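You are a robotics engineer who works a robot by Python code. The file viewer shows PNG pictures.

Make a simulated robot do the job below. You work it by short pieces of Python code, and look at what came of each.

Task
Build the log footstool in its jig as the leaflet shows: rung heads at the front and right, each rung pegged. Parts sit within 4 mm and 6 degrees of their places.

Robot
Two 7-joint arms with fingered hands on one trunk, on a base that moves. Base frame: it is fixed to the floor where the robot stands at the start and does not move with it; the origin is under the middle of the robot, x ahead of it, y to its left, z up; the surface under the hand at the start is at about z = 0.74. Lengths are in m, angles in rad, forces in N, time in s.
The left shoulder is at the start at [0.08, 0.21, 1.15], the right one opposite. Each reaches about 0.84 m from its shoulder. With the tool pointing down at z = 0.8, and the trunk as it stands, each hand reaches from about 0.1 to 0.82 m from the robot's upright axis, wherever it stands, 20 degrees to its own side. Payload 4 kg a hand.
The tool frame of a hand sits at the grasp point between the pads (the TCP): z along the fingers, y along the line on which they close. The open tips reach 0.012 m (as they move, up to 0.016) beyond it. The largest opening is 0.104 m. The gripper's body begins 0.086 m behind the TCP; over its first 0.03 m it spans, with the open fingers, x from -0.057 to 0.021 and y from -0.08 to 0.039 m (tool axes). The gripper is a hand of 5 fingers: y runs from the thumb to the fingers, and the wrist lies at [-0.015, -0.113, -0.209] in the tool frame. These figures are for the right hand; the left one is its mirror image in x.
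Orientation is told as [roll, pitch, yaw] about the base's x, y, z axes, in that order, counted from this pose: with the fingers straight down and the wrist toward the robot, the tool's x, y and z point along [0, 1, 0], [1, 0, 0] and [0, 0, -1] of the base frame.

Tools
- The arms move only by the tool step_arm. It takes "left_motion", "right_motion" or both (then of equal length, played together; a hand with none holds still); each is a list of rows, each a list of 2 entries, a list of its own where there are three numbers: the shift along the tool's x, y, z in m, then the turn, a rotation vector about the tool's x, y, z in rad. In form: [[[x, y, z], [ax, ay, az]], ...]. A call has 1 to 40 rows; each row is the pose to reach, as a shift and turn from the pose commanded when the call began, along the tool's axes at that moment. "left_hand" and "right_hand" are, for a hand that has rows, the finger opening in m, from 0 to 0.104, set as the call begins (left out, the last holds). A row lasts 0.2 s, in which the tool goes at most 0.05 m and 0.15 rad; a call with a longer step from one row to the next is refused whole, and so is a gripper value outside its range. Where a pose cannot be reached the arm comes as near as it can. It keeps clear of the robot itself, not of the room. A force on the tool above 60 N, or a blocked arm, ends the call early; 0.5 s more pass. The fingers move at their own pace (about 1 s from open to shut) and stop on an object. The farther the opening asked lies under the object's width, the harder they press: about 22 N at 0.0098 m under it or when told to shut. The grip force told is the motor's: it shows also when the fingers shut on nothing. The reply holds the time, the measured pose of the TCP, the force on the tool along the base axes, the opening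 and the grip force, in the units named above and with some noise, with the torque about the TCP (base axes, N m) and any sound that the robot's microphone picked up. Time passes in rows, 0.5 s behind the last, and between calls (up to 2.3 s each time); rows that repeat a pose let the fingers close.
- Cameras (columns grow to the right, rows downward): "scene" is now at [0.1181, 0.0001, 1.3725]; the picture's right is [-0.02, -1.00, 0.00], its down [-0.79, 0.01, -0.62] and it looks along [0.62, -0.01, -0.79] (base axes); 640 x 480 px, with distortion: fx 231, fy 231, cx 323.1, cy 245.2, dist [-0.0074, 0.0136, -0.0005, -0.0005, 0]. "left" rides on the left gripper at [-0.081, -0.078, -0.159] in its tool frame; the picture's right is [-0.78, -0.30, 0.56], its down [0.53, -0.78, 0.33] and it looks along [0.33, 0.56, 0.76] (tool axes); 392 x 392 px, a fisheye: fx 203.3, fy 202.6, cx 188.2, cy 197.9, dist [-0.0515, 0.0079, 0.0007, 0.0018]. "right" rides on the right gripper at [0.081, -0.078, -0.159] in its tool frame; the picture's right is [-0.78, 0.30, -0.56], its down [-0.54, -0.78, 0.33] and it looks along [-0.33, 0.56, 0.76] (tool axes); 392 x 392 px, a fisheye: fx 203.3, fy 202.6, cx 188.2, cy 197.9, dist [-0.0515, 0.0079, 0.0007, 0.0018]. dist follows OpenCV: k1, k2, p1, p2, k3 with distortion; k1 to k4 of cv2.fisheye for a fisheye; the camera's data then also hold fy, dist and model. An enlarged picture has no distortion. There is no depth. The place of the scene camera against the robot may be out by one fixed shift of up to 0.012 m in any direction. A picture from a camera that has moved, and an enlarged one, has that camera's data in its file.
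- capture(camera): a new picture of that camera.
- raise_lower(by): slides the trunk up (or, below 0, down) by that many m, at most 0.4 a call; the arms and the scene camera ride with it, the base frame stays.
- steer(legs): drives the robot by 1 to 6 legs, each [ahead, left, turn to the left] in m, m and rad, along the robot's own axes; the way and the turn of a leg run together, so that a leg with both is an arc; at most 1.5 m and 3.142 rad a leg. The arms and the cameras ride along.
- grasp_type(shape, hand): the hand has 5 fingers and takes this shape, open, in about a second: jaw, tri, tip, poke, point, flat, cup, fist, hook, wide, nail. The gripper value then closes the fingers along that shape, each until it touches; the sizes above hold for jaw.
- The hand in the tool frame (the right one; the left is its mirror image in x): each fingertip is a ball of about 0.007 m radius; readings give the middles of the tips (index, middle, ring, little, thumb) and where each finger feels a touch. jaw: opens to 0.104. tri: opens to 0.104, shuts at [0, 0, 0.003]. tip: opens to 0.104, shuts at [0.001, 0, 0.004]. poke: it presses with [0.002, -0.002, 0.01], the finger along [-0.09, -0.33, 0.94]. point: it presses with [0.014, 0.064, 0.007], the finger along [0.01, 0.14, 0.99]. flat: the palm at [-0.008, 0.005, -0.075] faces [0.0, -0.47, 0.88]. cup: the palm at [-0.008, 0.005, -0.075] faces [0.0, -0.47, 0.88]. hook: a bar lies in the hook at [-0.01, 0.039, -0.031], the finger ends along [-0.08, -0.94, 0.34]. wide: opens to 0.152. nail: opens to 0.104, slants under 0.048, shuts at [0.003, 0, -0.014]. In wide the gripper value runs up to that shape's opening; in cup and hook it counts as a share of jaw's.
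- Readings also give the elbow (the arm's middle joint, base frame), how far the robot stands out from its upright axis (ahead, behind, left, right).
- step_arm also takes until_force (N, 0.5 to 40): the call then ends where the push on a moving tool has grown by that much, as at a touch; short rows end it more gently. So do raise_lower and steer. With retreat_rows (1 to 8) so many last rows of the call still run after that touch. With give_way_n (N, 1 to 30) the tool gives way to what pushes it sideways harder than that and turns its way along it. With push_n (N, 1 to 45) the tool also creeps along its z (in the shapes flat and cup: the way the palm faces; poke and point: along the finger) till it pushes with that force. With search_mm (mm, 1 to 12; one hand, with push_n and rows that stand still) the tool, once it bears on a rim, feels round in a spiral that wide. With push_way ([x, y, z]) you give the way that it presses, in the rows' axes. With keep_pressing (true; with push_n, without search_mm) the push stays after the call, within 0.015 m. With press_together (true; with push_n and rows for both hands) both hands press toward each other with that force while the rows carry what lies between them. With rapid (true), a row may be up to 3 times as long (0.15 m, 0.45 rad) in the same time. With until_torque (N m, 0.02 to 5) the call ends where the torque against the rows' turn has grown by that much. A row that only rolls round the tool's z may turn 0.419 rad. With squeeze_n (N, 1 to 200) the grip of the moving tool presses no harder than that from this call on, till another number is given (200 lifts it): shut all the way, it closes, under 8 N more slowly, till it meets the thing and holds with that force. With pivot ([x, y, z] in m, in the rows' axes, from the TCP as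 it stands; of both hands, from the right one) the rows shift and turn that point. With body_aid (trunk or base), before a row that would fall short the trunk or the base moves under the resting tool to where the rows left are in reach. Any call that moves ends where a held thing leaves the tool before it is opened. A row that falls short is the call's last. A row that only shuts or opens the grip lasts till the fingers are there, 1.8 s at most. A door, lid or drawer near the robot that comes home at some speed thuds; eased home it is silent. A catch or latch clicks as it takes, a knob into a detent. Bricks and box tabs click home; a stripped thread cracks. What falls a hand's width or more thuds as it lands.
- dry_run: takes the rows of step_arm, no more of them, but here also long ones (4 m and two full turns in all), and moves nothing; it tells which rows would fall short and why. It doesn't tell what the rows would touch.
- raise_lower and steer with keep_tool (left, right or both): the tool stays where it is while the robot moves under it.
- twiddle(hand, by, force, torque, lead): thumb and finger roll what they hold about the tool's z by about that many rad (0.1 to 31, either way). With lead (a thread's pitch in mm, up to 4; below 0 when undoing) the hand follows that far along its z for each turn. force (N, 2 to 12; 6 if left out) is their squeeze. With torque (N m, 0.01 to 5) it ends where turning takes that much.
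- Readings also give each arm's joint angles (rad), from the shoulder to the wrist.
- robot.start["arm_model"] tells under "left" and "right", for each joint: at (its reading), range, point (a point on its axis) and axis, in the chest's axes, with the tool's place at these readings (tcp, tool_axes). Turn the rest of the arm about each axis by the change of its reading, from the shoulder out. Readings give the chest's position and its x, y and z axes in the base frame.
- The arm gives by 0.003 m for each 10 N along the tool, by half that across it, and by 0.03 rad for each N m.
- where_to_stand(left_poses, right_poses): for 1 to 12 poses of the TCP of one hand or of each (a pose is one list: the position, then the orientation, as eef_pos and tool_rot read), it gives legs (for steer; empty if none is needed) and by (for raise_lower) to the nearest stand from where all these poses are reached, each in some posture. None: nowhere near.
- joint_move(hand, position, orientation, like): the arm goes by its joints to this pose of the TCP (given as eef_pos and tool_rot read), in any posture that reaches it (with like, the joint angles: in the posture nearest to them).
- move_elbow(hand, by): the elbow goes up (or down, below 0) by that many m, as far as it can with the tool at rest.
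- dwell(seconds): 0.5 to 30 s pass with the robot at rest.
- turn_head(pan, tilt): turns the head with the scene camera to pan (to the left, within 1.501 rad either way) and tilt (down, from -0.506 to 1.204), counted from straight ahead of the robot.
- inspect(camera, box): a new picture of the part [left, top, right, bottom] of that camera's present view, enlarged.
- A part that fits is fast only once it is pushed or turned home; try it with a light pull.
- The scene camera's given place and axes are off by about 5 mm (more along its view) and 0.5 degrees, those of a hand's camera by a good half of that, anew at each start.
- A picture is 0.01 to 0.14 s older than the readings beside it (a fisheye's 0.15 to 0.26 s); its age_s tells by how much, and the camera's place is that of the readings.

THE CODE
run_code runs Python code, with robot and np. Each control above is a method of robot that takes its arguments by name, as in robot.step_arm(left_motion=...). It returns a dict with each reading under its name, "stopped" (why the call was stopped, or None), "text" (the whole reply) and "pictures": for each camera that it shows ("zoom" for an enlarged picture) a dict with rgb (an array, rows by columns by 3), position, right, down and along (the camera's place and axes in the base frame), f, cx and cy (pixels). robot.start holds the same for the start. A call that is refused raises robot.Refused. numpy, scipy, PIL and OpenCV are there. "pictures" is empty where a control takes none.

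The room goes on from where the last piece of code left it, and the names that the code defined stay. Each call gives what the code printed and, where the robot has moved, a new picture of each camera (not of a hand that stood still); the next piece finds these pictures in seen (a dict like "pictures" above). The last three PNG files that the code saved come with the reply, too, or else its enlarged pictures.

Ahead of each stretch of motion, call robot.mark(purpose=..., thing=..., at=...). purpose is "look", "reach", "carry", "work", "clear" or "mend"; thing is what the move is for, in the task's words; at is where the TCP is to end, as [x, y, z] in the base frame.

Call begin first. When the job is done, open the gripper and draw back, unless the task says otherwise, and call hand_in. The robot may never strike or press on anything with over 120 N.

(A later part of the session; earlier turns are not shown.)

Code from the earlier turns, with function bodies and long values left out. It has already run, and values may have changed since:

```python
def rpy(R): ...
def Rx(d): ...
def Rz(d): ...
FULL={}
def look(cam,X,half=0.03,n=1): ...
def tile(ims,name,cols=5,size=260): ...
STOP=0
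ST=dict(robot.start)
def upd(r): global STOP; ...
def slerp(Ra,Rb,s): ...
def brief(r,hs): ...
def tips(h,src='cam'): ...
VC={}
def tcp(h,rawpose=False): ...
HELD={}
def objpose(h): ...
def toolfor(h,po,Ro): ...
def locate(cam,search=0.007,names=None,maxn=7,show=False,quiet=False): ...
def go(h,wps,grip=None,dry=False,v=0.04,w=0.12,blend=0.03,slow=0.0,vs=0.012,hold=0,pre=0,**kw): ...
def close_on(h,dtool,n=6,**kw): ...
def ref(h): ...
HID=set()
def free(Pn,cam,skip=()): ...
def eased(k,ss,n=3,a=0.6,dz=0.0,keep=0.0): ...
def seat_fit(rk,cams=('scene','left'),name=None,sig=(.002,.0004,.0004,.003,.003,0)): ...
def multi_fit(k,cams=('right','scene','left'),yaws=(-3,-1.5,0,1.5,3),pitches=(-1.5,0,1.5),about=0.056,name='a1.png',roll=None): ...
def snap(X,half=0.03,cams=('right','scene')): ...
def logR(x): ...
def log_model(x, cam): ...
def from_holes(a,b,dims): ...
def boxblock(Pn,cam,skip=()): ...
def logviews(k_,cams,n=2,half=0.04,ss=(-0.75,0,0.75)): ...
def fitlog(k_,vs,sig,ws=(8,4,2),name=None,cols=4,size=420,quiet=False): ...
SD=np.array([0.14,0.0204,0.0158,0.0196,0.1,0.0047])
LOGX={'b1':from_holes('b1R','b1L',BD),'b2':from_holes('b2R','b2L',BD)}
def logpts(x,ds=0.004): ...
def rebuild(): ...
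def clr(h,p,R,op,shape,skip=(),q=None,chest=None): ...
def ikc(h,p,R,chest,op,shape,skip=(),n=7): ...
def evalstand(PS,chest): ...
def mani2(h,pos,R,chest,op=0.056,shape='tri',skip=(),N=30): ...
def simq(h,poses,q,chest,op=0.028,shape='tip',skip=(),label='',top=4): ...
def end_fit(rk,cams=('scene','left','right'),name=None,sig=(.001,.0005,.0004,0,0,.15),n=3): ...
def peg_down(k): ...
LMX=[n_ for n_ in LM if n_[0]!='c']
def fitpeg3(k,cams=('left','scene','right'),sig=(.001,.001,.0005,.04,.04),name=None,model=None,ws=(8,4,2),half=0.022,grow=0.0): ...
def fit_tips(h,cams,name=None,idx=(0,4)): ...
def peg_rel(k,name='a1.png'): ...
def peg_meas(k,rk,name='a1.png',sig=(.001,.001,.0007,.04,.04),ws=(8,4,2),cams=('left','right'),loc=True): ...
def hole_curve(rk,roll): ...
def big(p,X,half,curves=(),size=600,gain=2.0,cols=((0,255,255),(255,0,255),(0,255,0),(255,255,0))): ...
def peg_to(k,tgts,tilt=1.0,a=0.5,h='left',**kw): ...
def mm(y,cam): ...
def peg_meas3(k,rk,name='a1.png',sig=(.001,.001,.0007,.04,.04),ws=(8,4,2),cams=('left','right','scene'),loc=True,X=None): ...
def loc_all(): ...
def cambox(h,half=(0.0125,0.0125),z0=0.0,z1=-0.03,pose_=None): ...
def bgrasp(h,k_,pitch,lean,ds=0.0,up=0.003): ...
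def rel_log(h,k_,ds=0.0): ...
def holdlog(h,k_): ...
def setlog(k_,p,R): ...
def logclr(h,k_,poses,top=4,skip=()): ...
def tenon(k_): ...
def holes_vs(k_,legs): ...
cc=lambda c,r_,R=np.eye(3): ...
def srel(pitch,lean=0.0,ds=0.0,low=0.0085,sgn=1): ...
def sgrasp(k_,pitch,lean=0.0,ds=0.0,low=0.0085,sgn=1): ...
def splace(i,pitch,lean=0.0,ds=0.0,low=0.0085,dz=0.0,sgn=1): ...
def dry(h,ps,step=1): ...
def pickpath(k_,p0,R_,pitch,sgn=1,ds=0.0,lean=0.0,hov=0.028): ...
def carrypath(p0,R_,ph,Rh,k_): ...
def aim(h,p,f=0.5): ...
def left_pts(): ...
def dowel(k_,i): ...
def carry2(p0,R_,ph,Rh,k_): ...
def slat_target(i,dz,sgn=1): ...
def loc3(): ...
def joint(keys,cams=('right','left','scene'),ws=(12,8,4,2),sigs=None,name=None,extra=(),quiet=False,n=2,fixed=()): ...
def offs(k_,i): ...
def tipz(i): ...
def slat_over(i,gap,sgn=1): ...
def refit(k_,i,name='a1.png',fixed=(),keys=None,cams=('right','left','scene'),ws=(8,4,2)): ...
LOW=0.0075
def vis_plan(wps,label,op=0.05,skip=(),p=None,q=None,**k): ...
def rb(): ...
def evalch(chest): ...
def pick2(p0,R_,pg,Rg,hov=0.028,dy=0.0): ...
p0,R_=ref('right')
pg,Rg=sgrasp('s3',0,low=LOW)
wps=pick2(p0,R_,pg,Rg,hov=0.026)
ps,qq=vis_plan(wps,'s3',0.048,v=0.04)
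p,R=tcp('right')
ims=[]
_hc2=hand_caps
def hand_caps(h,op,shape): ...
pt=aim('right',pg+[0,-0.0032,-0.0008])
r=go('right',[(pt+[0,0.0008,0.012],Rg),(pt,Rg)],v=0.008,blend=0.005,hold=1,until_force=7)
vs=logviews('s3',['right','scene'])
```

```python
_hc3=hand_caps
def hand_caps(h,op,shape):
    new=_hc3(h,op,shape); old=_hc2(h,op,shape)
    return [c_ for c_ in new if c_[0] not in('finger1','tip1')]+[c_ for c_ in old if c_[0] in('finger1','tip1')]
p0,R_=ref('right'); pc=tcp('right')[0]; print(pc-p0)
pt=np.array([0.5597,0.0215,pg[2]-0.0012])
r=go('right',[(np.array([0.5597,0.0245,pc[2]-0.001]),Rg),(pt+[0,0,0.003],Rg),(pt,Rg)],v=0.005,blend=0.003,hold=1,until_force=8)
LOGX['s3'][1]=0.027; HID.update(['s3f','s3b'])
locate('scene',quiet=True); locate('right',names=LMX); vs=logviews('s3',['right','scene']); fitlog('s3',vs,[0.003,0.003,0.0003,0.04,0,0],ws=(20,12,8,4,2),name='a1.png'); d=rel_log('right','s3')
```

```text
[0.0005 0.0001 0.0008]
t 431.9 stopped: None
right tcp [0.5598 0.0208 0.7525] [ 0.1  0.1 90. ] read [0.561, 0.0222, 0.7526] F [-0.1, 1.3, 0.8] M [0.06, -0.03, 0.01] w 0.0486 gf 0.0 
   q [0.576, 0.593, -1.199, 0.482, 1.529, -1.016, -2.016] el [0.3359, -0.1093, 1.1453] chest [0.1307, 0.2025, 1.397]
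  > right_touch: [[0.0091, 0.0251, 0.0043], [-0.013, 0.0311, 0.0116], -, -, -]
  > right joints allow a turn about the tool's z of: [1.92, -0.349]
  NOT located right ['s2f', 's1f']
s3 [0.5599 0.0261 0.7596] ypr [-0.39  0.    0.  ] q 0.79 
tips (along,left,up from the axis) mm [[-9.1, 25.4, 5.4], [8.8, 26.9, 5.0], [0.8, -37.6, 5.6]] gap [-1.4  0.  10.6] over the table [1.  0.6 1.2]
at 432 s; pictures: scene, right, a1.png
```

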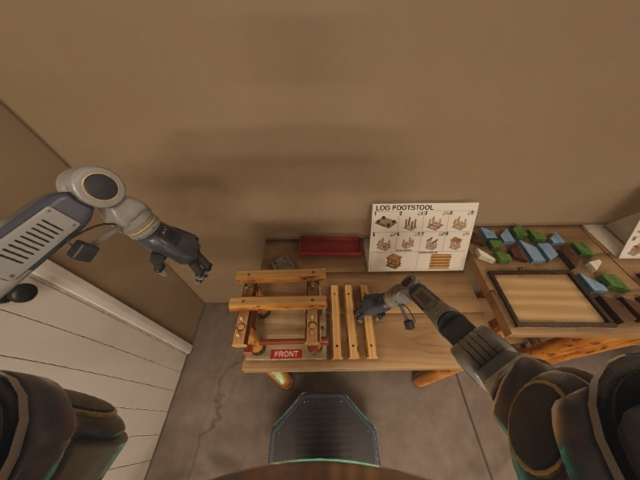

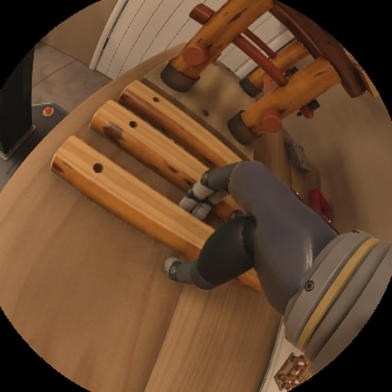

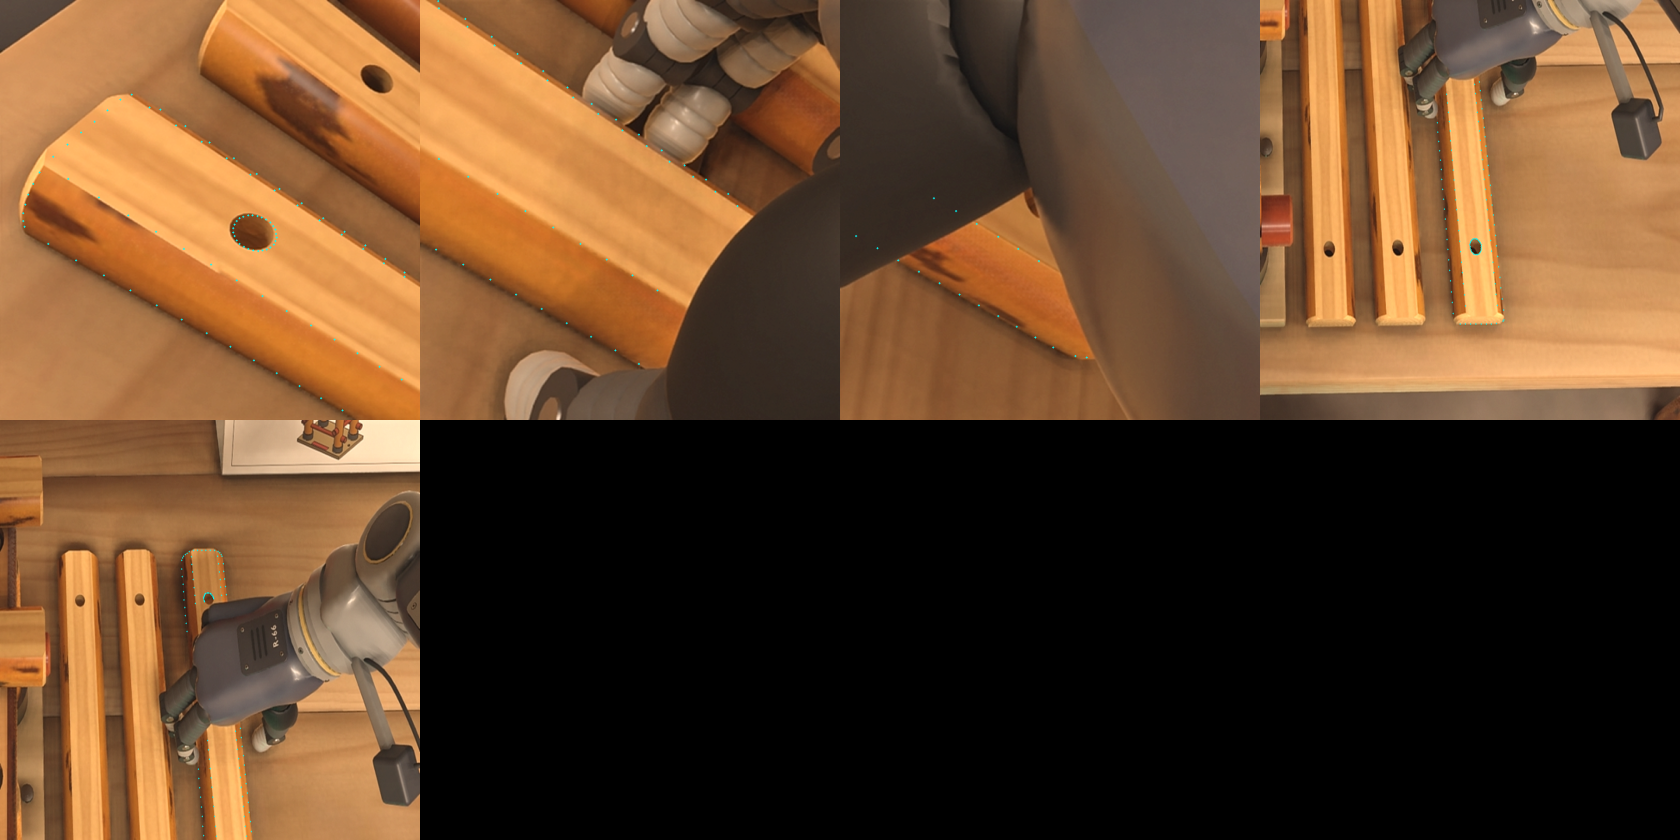

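```python
p0,R_=ref('right'); r=close_on('right',R_.T@np.array([0,0,-0.0005]),n=5,squeeze_n=18)
def held_fit(k_,free_=False):
    VC[('right',STOP)]=np.zeros(6); FULL.pop('right',None); p,R=tcp('right')
    if free_: setlog(k_,*objpose('right'))
    else:
        T=tips('right'); c=((T[0]+T[1])/2+T[4])/2; LOGX[k_][1]=c[1]
    vs=logviews(k_,['right']); fitlog(k_,vs,[0.002,0.002,0.001,0.01,0.02 if free_ else 0.003,0.01 if free_ else 0.004],ws=(14,10,6,3,2),name='a1.png'); d=rel_log('right',k_); holdlog('right',k_); return d
d=held_fit('s3')
rb(); p0,R_=ref('right'); ph,Rh=slat_over(-2,0.012); print(ph,rpy(Rh))
def carry3(p0,R_,ph,Rh,dy=0.0):
    y=min(p0[1],0.10)
    return [(p0+[0,dy,0.03],R_),(np.array([p0[0],y,0.87]),R_),(np.array([p0[0],min(y+0.04,0.10),1.042]),slerp(R_,Rh,0.12)),(np.array([ph[0]+0.015,0.25,1.05]),slerp(R_,Rh,0.88)),(ph+[0,-0.004,0.022],Rh),(ph,Rh)]
wps=carry3(p0,R_,ph,Rh); ps,qq=vis_plan(wps,'carry',0.034,('s3',),v=0.034,w=0.10,slow=0.012,blend=0.025); logclr('right','s3',ps[1:],7); print(dry('right',ps))
qq=np.array(ST['right_joint angles'])
for i in range(0,len(ps),4): qq=simq('right',ps[i:i+4],qq,ST['chest position'],0.034,'tri',('s3',),str(ps[i][0].round(2)),0)
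```

```text
t 433.9 stopped: None
right tcp [0.5598 0.0215 0.7524] [ 0.3  0.4 90. ] read [0.5608, 0.0221, 0.7525] F [0.0, -1.0, 3.2] M [-0.04, 0.0, 0.01] w 0.0345 gf 17.4 
   q [0.574, 0.593, -1.203, 0.482, 1.525, -1.014, -2.011] el [0.3359, -0.1093, 1.1453] chest [0.1304, 0.2024, 1.397]
  > right_touch: [[0.0093, 0.0208, 0.0037], [-0.009, 0.0203, 0.0038], -, -, [0.0, -0.0189, 0.0038]]
  > right joints allow a turn about the tool's z of: [1.92, -0.349]
s3 [0.5597 0.022  0.7608] ypr [ 0.23  0.13 -0.59] q 0.82 
tips (along,left,up from the axis) mm [[-7.8, 24.1, 3.4], [8.8, 24.4, 3.6], [0.5, -23.9, 4.1]] gap [-3.1 -2.7 -3.2] over the table [-0.   0.1  1.1]
[0.4328 0.3265 1.0179] [ 0.0027 -0.0037  0.0066]
carry 26 rows err 0.0001 margin 0.47 q [ 1.09 -0.46 -2.07  1.65 -0.91 -1.43  0.85] el [0.14 0.09 1.12] [(10, 'table', 'thumbtip', 0), (12, 's2', 'finger1', 0), (41, 's5', 'tip0', 15), (43, 'b2', 'tip0', 18), (63, 's1', 'finger1', 0)]
  held part [(np.float64(20.2), 'b2', 24), (np.float64(20.3), 'b1', 24), (np.float64(33.3), 'leg4', 24), (np.float64(33.9), 'leg2', 24), (np.float64(37.2), 'table', 0), (np.float64(39.1), 's2', 0), (np.float64(41.8), 's5', 14)]
['every row is in reach']
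[0.56 0.02 0.76] 4 rows err 0.0001 margin 0.5 q [ 0.93  0.6  -1.37  1.04  1.31 -1.21 -1.64] el [ 0.29 -0.15  1.15] []
[0.56 0.03 0.89] 4 rows err 0.0 margin 0.64 q [ 1.04  0.66 -1.37  1.51  1.23 -1.36 -1.15] el [ 0.28 -0.18  1.16] []
[0.56 0.06 1.02] 4 rows err 0.0 margin 0.61 q [ 1.08  0.58 -1.42  1.85  0.97 -1.35 -0.6 ] el [ 0.27 -0.16  1.14] []
[0.53 0.12 1.04] 4 rows err 0.0001 margin 0.5 q [ 1.15  0.29 -1.68  2.06  0.37 -1.36 -0.06] el [ 0.23 -0.1   1.11] []
[0.49 0.18 1.05] 4 rows err 0.0001 margin 0.47 q [ 1.06 -0.01 -1.92  2.06 -0.3  -1.48  0.43] el [ 0.19 -0.02  1.1 ] []
[0.45 0.24 1.05] 4 rows err 0.0001 margin 0.5 q [ 1.1  -0.47 -2.07  1.72 -0.91 -1.47  0.78] el [0.13 0.1  1.13] []
[0.43 0.32 1.03] 2 rows err 0.0001 margin 0.5 q [ 1.09 -0.46 -2.07  1.65 -0.91 -1.43  0.85] el [0.14 0.09 1.12] []
at 434 s; pictures: scene, right, a1.png
```

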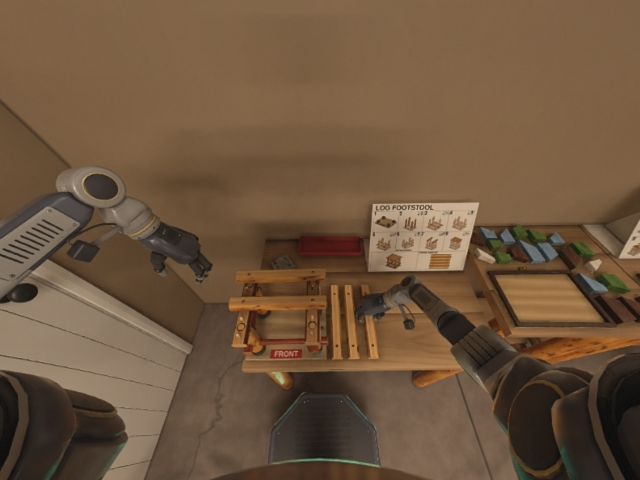

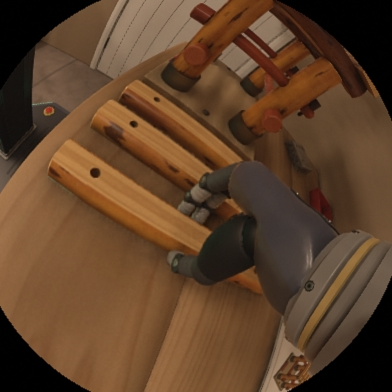

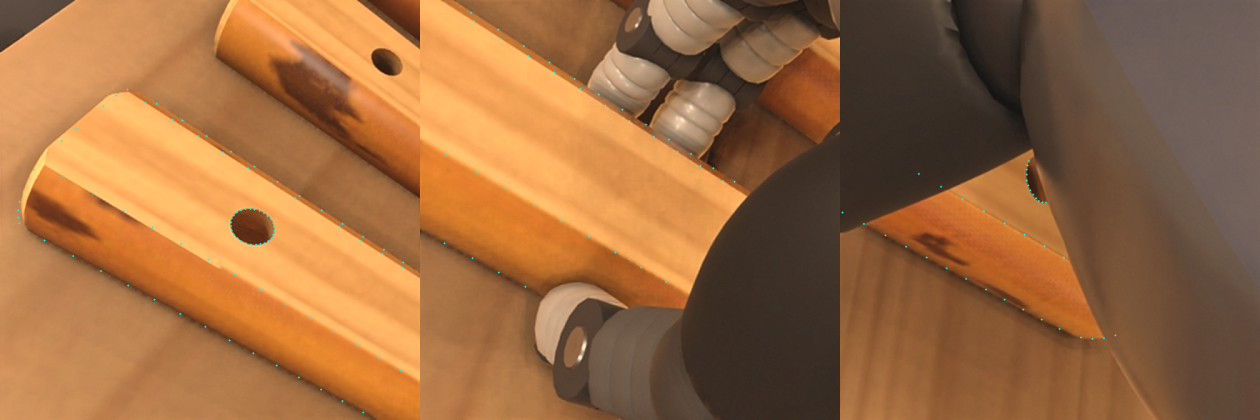

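```python
def carry4(p0,R_,ph,Rh,f1=0.35,f2=0.75,dy=0.0,xm=0.55):
    y=min(p0[1],0.03)
    return [(p0+[0,dy,0.035],R_),(np.array([p0[0],y,0.88]),slerp(R_,Rh,f1*0.3)),(np.array([p0[0]+0.01,y,1.042]),slerp(R_,Rh,f2)),(np.array([max(xm,ph[0]),0.17,1.046]),Rh),(ph+[0,-0.004,0.024],Rh),(ph,Rh)]
for f1,f2,xm in [(0.5,0.6,0.53),(0.5,0.75,0.53),(0.5,0.75,0.56),(0.5,0.45,0.56),(0.5,0.6,0.58)]:
    wps=carry4(p0,R_,ph,Rh,f1,f2,xm=xm); ps,qq=vis_plan(wps,str((f1,f2,xm)),0.034,('s3','table'),v=0.036,w=0.11,slow=0.012,blend=0.025); logclr('right','s3',ps[1:],7)
```

```text
(0.5, 0.6, 0.53) 24 rows err 0.0002 margin 0.14 q [-0.38  0.51 -1.17  1.65 -0.18 -1.81  1.46] el [0.35 0.03 1.13] [(12, 's2', 'finger1', 0), (39, 'b2', 'tip0', 17), (39, 's5', 'tip0', 18), (60, 'leg4', 'thumbtip', 18), (63, 's4', 'tip0', 15)]
  held part [(np.float64(20.2), 'b2', 22), (np.float64(20.3), 'b1', 22), (np.float64(33.3), 'leg4', 22), (np.float64(33.9), 'leg2', 22), (np.float64(37.5), 'table', 0), (np.float64(38.3), 's5', 11), (np.float64(39.0), 's2', 0)]
(0.5, 0.75, 0.53) 25 rows err 0.0002 margin 0.14 q [-0.38  0.51 -1.17  1.65 -0.18 -1.81  1.46] el [0.35 0.03 1.13] [(12, 's2', 'finger1', 0), (39, 'b2', 'tip0', 18), (39, 's5', 'tip0', 19), (60, 'leg4', 'thumbtip', 19), (63, 's1', 'finger1', 0)]
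  held part [(np.float64(20.2), 'b2', 23), (np.float64(20.3), 'b1', 23), (np.float64(33.3), 'leg4', 23), (np.float64(33.9), 'leg2', 23), (np.float64(36.7), 's5', 10), (np.float64(36.8), 'table', 0), (np.float64(38.8), 's2', 0)]
(0.5, 0.75, 0.56) 25 rows err 0.0001 margin 0.14 q [-0.37  0.52 -1.18  1.65 -0.17 -1.81  1.46] el [0.35 0.03 1.13] [(12, 's2', 'finger1', 0), (39, 'b2', 'tip1', 19), (39, 's5', 'tip0', 19), (46, 's4', 'tip0', 16), (61, 'leg4', 'thumbtip', 19)]
  held part [(np.float64(20.2), 'b2', 23), (np.float64(20.3), 'b1', 23), (np.float64(33.3), 'leg4', 23), (np.float64(33.9), 'leg2', 23), (np.float64(37.1), 's5', 10), (np.float64(37.7), 'table', 0), (np.float64(39.1), 's2', 0)]
(0.5, 0.45, 0.56) 25 rows err 0.0002 margin 0.14 q [-0.37  0.52 -1.18  1.65 -0.17 -1.81  1.46] el [0.35 0.03 1.13] [(12, 's2', 'finger1', 0), (39, 'b2', 'tip1', 19), (39, 's5', 'tip0', 19), (46, 's4', 'tip0', 16), (61, 'leg4', 'thumbtip', 19)]
  held part [(np.float64(20.2), 'b2', 23), (np.float64(20.3), 'b1', 23), (np.float64(33.3), 'leg4', 23), (np.float64(33.9), 'leg2', 23), (np.float64(36.6), 'table', 0), (np.float64(38.4), 's5', 10), (np.float64(38.7), 's2', 0)]
(0.5, 0.6, 0.58) 25 rows err 0.0002 margin 0.14 q [-0.37  0.52 -1.19  1.65 -0.17 -1.81  1.47] el [0.35 0.03 1.13] [(12, 's2', 'finger1', 0), (39, 's5', 'tip0', 19), (40, 'b2', 'tip1', 19), (40, 's4', 'tip0', 16), (62, 'leg3', 'tip0', 17)]
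  held part [(np.float64(20.2), 'b2', 23), (np.float64(20.3), 'b1', 23), (np.float64(33.3), 'leg4', 23), (np.float64(33.9), 'leg2', 23), (np.float64(37.0), 'table', 0), (np.float64(38.4), 's5', 11), (np.float64(38.9), 's2', 0)]
at 434 s; pictures: scene
```

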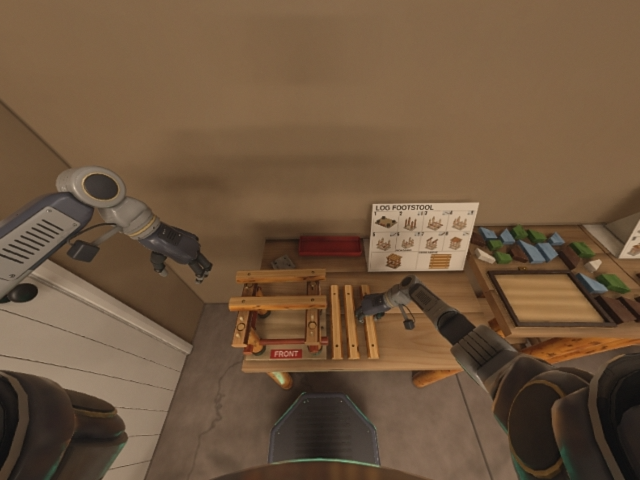

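```python
def slat_R(i,gap,tilt=1.5,dy=0.0,dx=0.0):
    """right hole's mouth `gap` above the right dowel's tip, the left end higher by `tilt` degrees"""
    dl,dr=dowel('b1',i),dowel('b2',i); yaw=np.degrees(np.arctan2(*(dr-dl)[[1,0]])); Ro=Rx(tilt)@Rz(yaw)
    return toolfor('right',dr+[dx,dy,gap]-Ro@[LOGX['s3'][10],0,-SD[3]],Ro)
ph,Rh=slat_R(-2,0.011,1.3); wps=carry4(p0,R_,ph,Rh,0.5,0.6,xm=0.53); ps,qq=vis_plan(wps,'carry',0.034,('s3','table'),v=0.036,w=0.11,slow=0.012,blend=0.025); logclr('right','s3',ps[1:],5); print(dry('right',ps))
robot.mark(purpose='carry',thing='third slat',at=[float(a) for a in ph-[0,0,0.032]])
r=go('right',wps,v=0.036,w=0.11,slow=0.012,blend=0.025,hold=2)
SG={'b1':[0.001,0.001,0.0003,0.01,0.002,0.01],'b2':[0.001,0.001,0.0003,0.01,0.002,0.01]}
def refit(k_,i,name='a1.png',placed=(),ws=(8,4,2),cams=('right','left','scene')):
    for c_ in ('left','right'): VC[(c_,STOP)]=VC.get((c_,'jl'),np.zeros(6)).copy(); FULL.pop(c_,None)
    if k_ in HELD.get('what',()): setlog(k_,*objpose('right'))
    sg=dict(SG); sg.update({s_:[0.001,0.001,0.0003,0.008,0.002,0.008] for s_ in placed})
    locate('scene',quiet=True); joint(['b1','b2']+list(placed)+[k_],cams=cams,name=name,sigs=sg,ws=ws)
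    for c_ in ('left','right'): VC[(c_,'jl')]=VC[(c_,STOP)]*0.5
    d=offs(k_,i)
    if k_ in HELD.get('what',()): rel_log('right',k_); holdlog('right',k_)
    print('tracking',((tcp('right')[0]-ref('right')[0])*1000).round(1)); return d
if r['stopped'] is None:
    HELD['what']=('s3',); d=refit('s3',-2,placed=('s5',),ws=(16,12,8,4,2))
```

```text
carry 24 rows err 0.0002 margin 0.16 q [-0.36  0.51 -1.18  1.66 -0.18 -1.79  1.46] el [0.35 0.02 1.13] [(12, 's2', 'finger1', 0), (40, 'b2', 'tip0', 17), (40, 's5', 'tip1', 17), (60, 'leg4', 'thumbtip', 18), (63, 's4', 'tip0', 15)]
  held part [(np.float64(19.6), 'b2', 22), (np.float64(22.5), 'b1', 22), (np.float64(32.2), 'leg4', 22), (np.float64(37.2), 'leg2', 22), (np.float64(37.6), 'table', 0)]
['every row is in reach']
t 439.8 stopped: None
right tcp [0.4335 0.3297 1.0195] [ 1.2 -0.2  0.3] read [0.4336, 0.33, 1.0185] F [-0.2, -0.2, -0.1] M [-0.03, -0.02, 0.01] w 0.0336 gf 18.0 
   q [-0.37, 0.508, -1.169, 1.66, -0.188, -1.803, 1.463] el [0.3439, 0.0275, 1.1306] chest [0.131, 0.2042, 1.3967]
  > right_touch: [[0.0091, 0.0201, 0.0049], [-0.0087, 0.0207, 0.0052], -, -, [0.0006, -0.019, 0.0045]]
  > right joints allow a turn about the tool's z of: [0.349, -4.538]
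  NOT located scene ['s1b', 's2b']
  b1 [0.5242 0.4243 0.9747] ypr [ 0.38  0.27 -0.05]
  b2 [0.5266 0.2259 0.9738] ypr [179.8   -0.42   0.71]
  s5 [0.5257 0.3251 0.9941] ypr [90.38 -0.22  0.43]
  s3 [0.4337 0.3292 1.0244] ypr [-89.22   2.05   0.28]
  cam right [ 0.4  0.2  0.8 -3.5 -1.8  1.1] ('tcp-read', array([ 0. , -0.3, -1.4]))
  cam left [-0.6 -0.1 -0.5 -0.9 -3.9  1.7] ('tcp-read', array([ 0. , -2.2, -0. ]))
  cam scene [ 0.6  0.   0.3  0.2 -0.1  3.1] 
  q 0.78 14 views
   b1 hole mouth - dowel tip [ 0.1  6.1 13.4]
   b2 hole mouth - dowel tip [0.3 3.5 6.9]
tips (along,left,up from the axis) mm [[-7.9, 24.4, 4.3], [8.7, 24.7, 4.7], [0.1, -23.5, 5.4]] gap [-2.6 -2.3 -3.2] over the table [265.1 264.9 265.6]
tracking [-0.5  0.4 -0.3]
at 440 s; pictures: scene, right, a1.png
```

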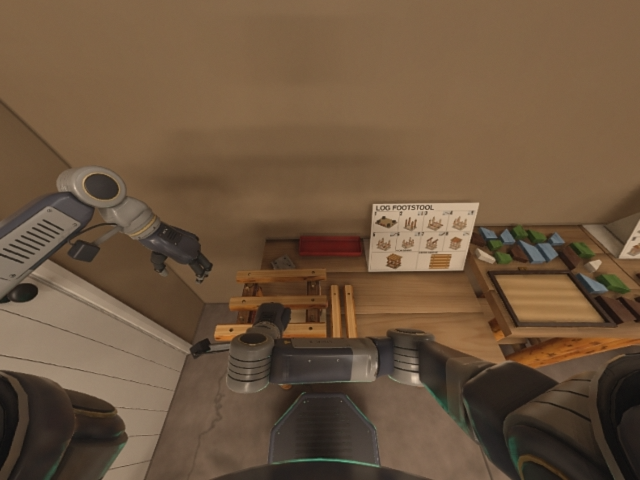

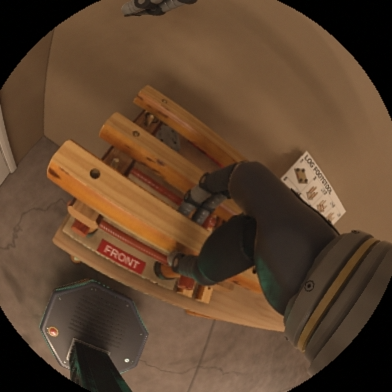

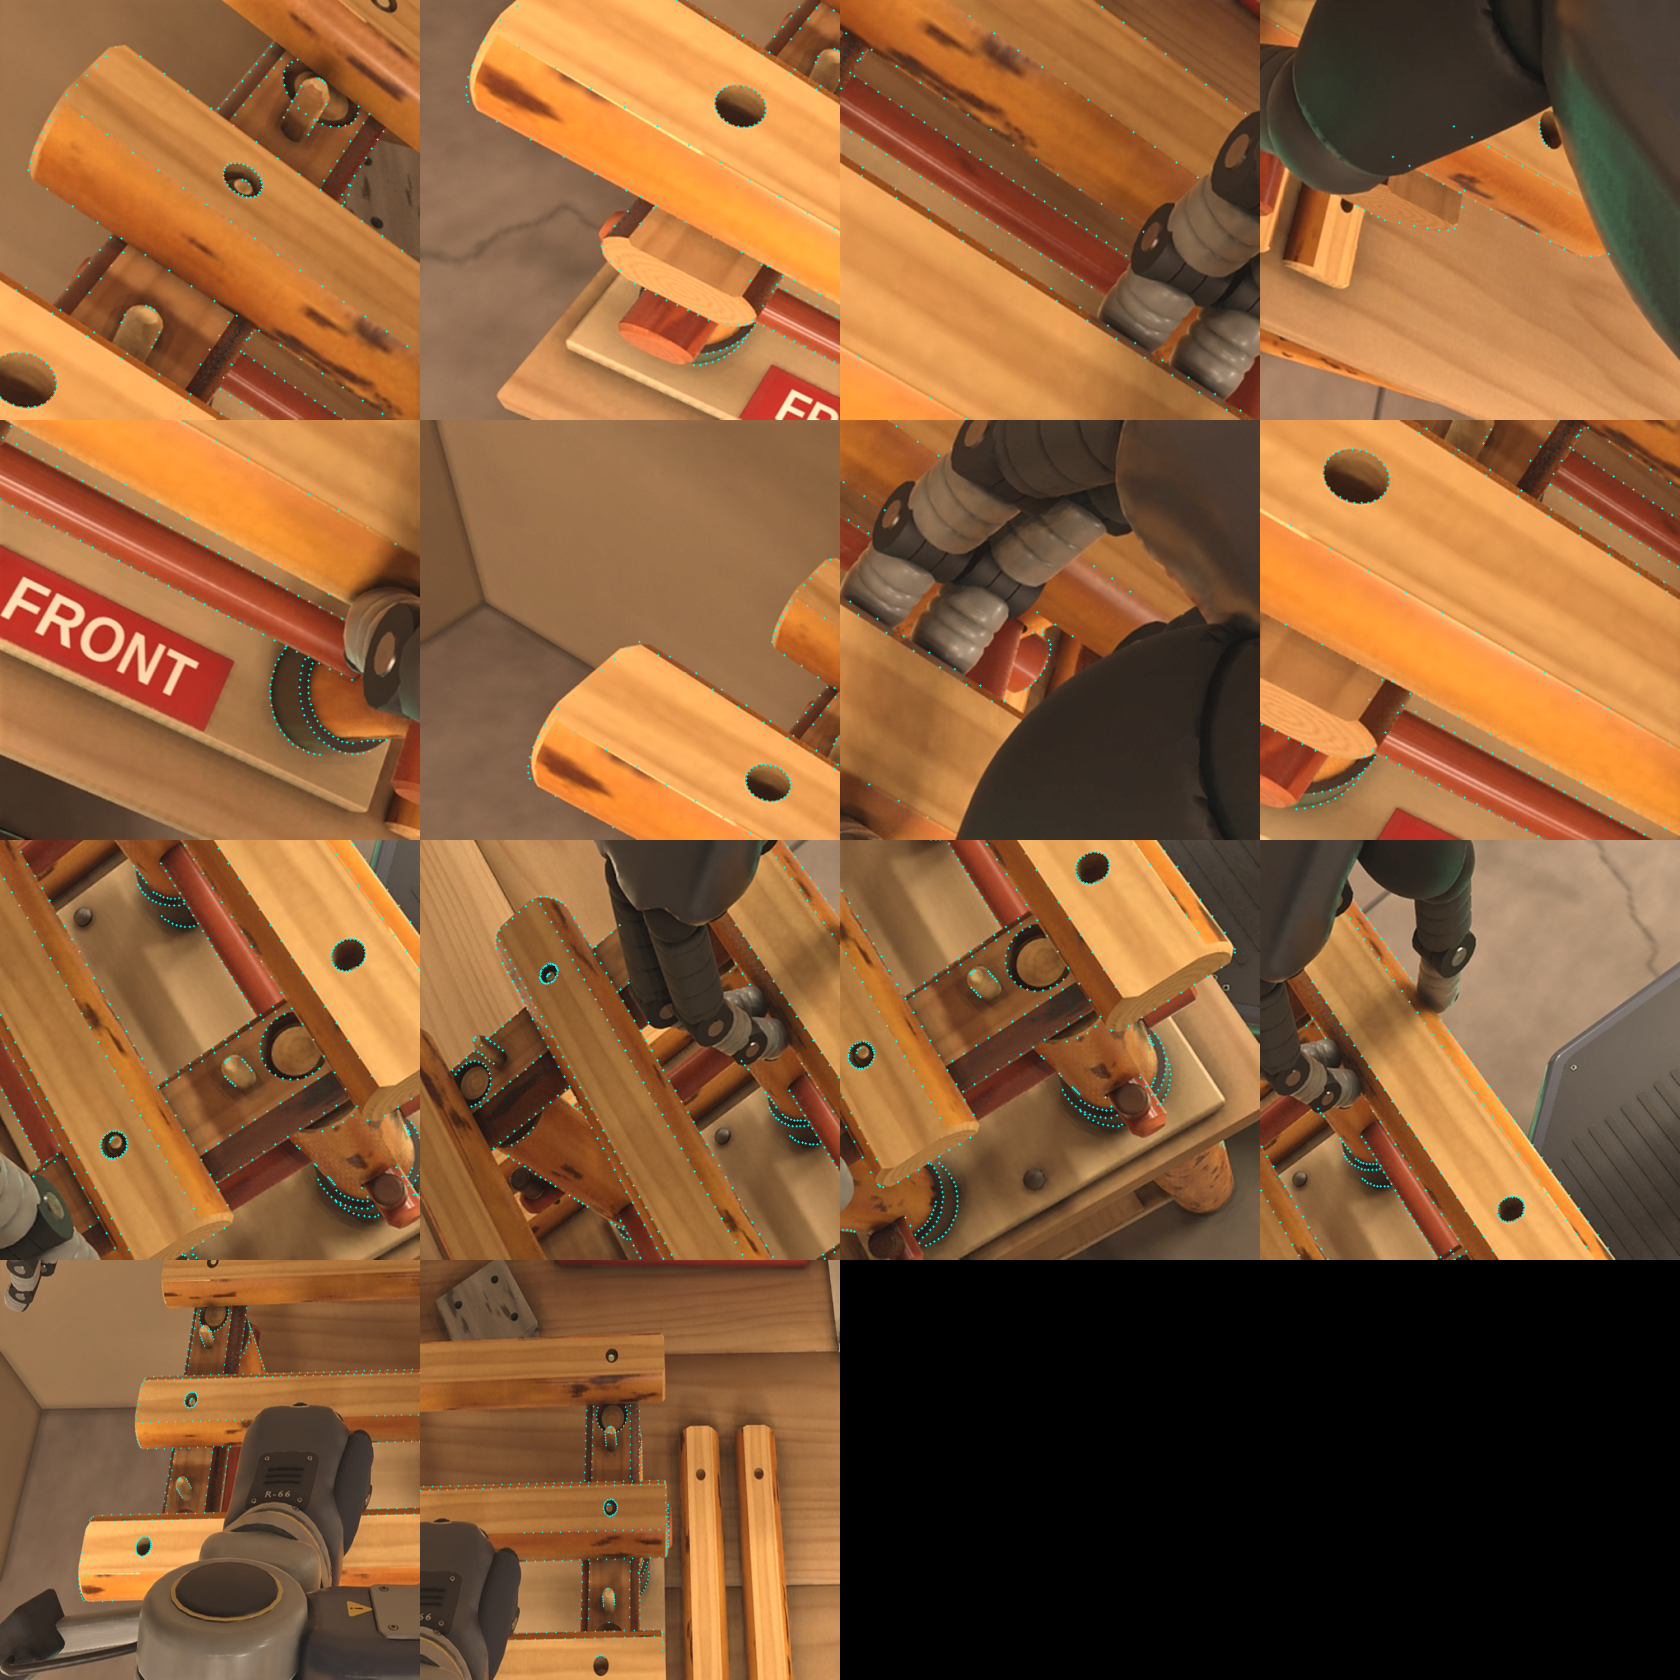

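```python
pa,Ra=slat_R(-2,0.002,1.6,dy=-0.0003)
r=go('right',[(aim('right',pa,0.2),Ra)],v=0.004,w=0.015,hold=2)
d=refit('s3',-2,placed=('s5',),ws=(10,6,3,2))
```

```text
t 440.7 stopped: None
right tcp [0.4314 0.3255 1.0153] [ 0.7 -0.1  0.3] read [0.4327, 0.3272, 1.0134] F [-0.4, 0.2, -1.3] M [0.03, -0.01, 0.01] w 0.0336 gf 18.6 
   q [-0.361, 0.494, -1.178, 1.656, -0.197, -1.798, 1.459] el [0.3434, 0.0244, 1.1279] chest [0.131, 0.2043, 1.3967]
  > right_touch: [[0.009, 0.0192, 0.0056], [-0.0099, 0.0215, 0.005], -, -, [0.0001, -0.0192, 0.0048]]
  > right joints allow a turn about the tool's z of: [0.349, -4.538]
  NOT located scene ['s1b', 's2b']
  b1 [0.5244 0.4249 0.9745] ypr [ 0.32  0.29 -0.21]
  b2 [0.5267 0.2266 0.9742] ypr [179.9   -0.34   0.73]
  s5 [0.5259 0.3258 0.9942] ypr [90.36 -0.07  0.58]
  s3 [0.4325 0.3257 1.0192] ypr [-89.23   1.12   0.06]
  cam right [-1.5 -1.   2.1  2.8 -2.7  0.6] ('tcp-read', array([-0.3, -1.2, -1.5]))
  cam left [-0.4 -0.6  0.   1.4 -2.2  1.5] ('tcp-read', array([-0.8, -1.7, -1.3]))
  cam scene [-0.1 -0.   1.5 -0.   0.3  1.1] 
  q 0.78 13 views
   b1 hole mouth - dowel tip [-1.4  1.6  6.8]
   b2 hole mouth - dowel tip [-0.9 -0.9  3.1]
tips (along,left,up from the axis) mm [[-7.9, 24.4, 4.4], [8.7, 24.6, 4.7], [0.1, -23.6, 5.4]] gap [-2.6 -2.3 -3.2] over the table [259.7 259.7 260.6]
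tracking [-0.8  1.1  0.6]
at 441 s; pictures: scene, right, a1.png
```

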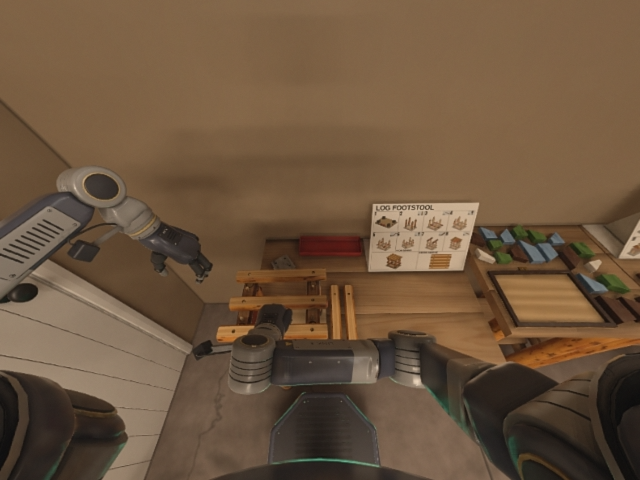

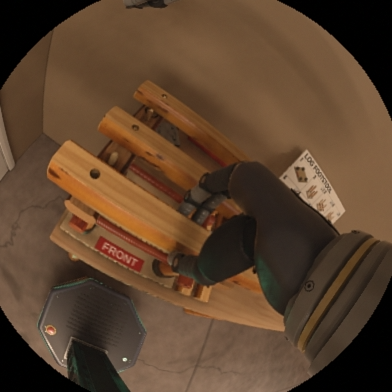

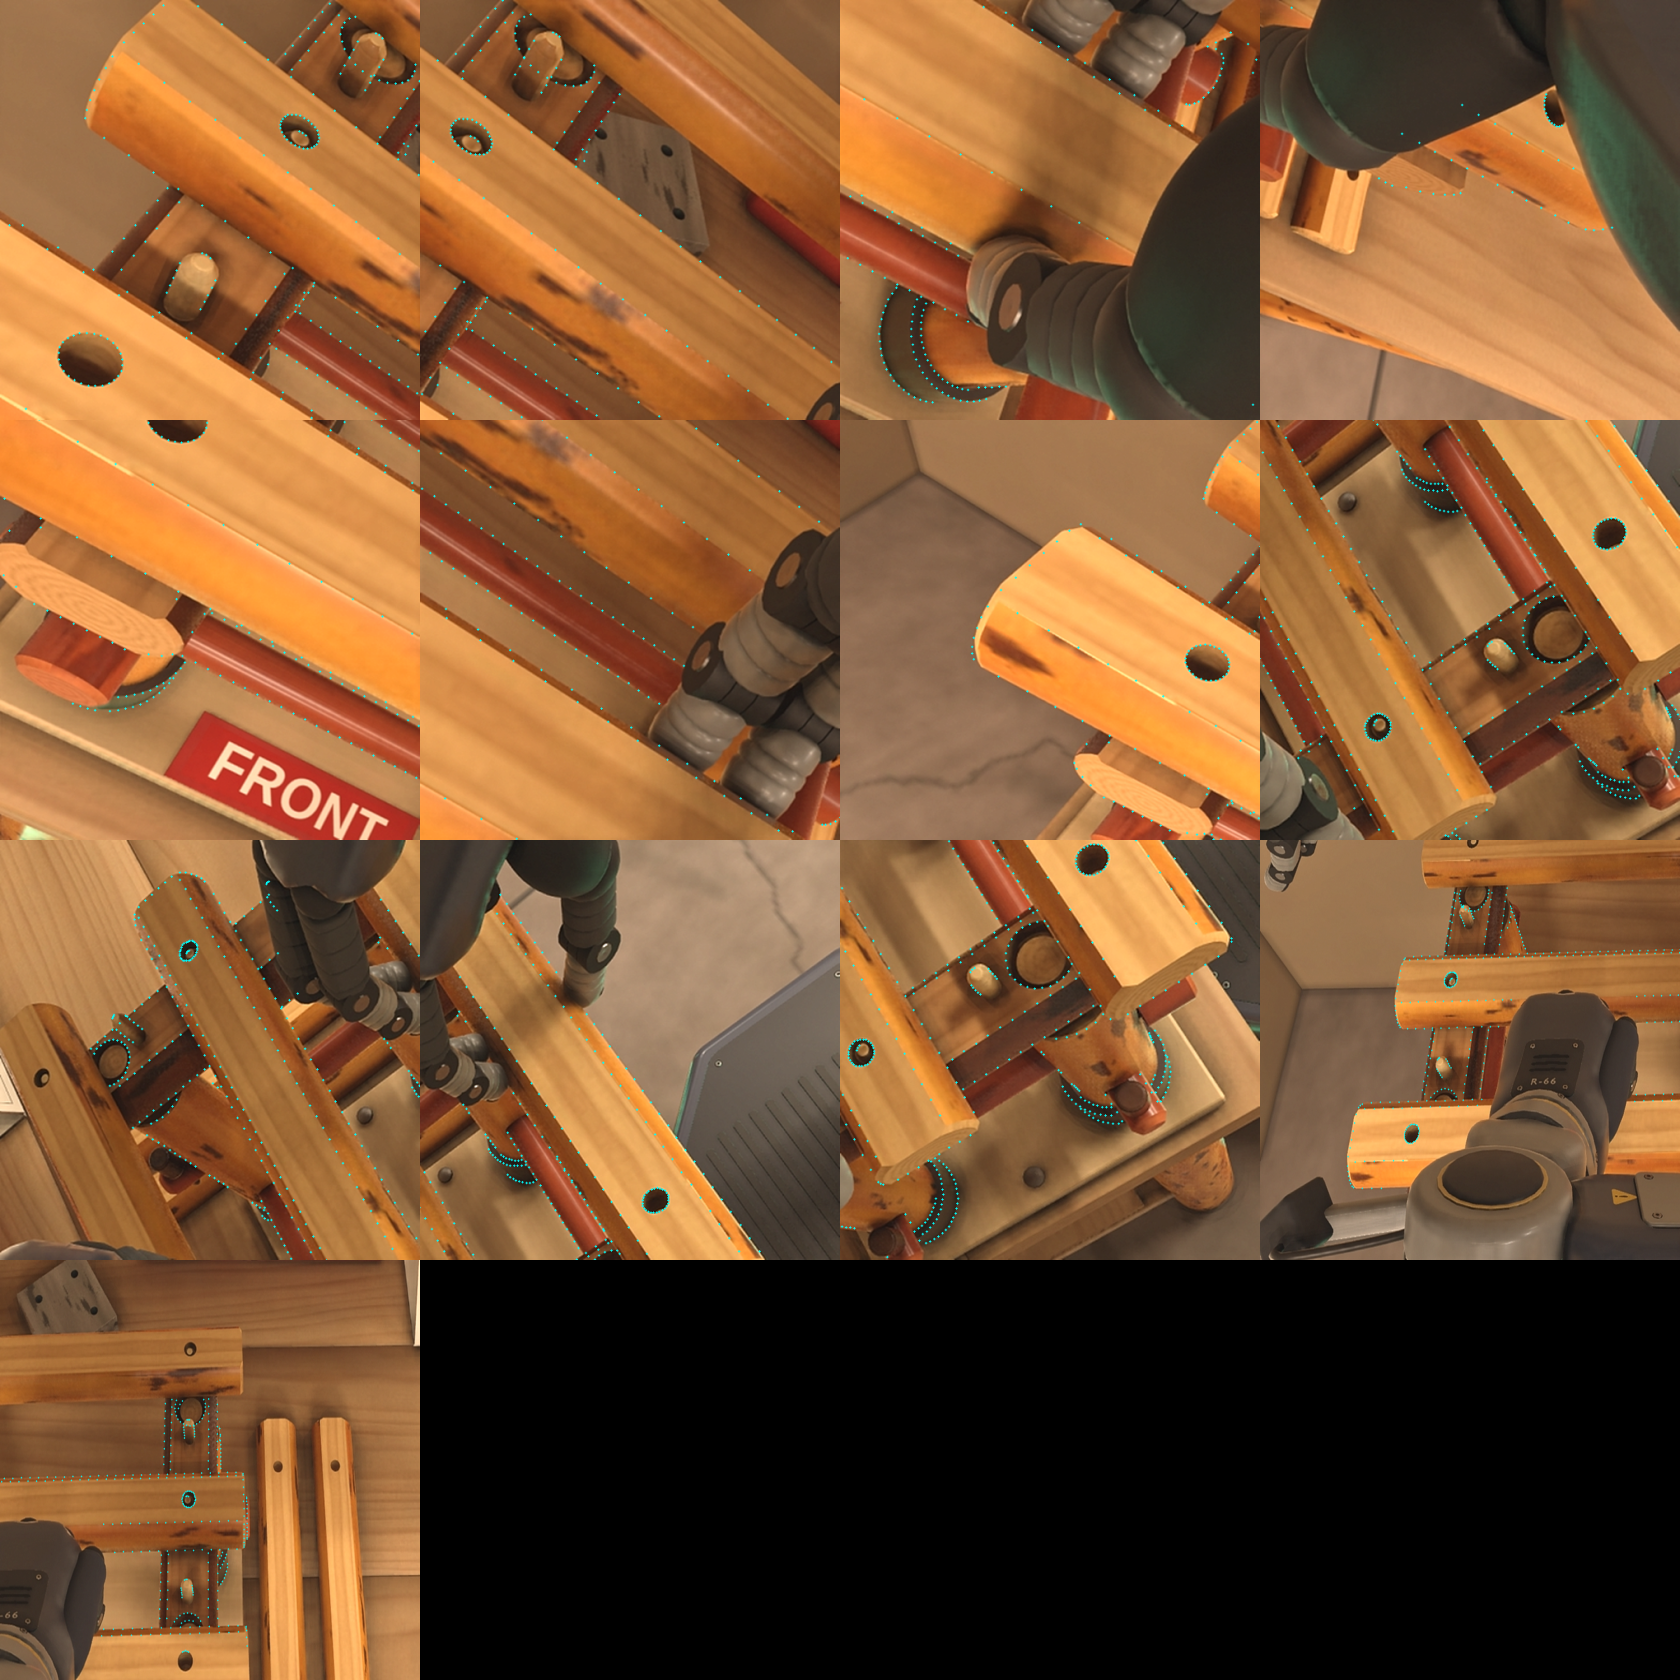

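```python
print(ST['time_s'],ST['right_eef_pos'],ST['right_gripper_width'],ST['right_grasp_force'],HELD['what'])
d=refit('s3',-2,placed=('s5',),ws=(8,4,2))
```

```text
440.7 [0.4327, 0.3272, 1.0134] 0.0336 18.6 ('s3',)
  NOT located scene ['s1b', 's2b']
  b1 [0.5244 0.4249 0.9743] ypr [ 0.3   0.32 -0.34]
  b2 [0.5266 0.2266 0.9742] ypr [179.82  -0.36   0.76]
  s5 [0.5259 0.3258 0.9941] ypr [90.35 -0.04  0.6 ]
  s3 [0.4325 0.3257 1.0191] ypr [-89.25   1.1    0.03]
  cam right [-0.8 -0.6  1.8  1.1 -1.1  1.3] ('tcp-read', array([-0.2, -1.1, -1.6]))
  cam left [-0.3 -0.1  0.1  0.5 -1.9  1.5] ('tcp-read', array([-0.8, -1.7, -1.7]))
  cam scene [ 0.1 -0.1  1.4 -0.2  0.1  2. ] 
  q 0.79 13 views
   b1 hole mouth - dowel tip [-1.4  1.5  6.8]
   b2 hole mouth - dowel tip [-0.9 -1.   3.1]
tips (along,left,up from the axis) mm [[-7.9, 24.4, 4.3], [8.7, 24.7, 4.6], [0.1, -23.5, 5.3]] gap [-2.6 -2.3 -3.3] over the table [259.6 259.6 260.4]
tracking [-0.8  1.1  0.6]
at 441 s; pictures: scene, a1.png
```

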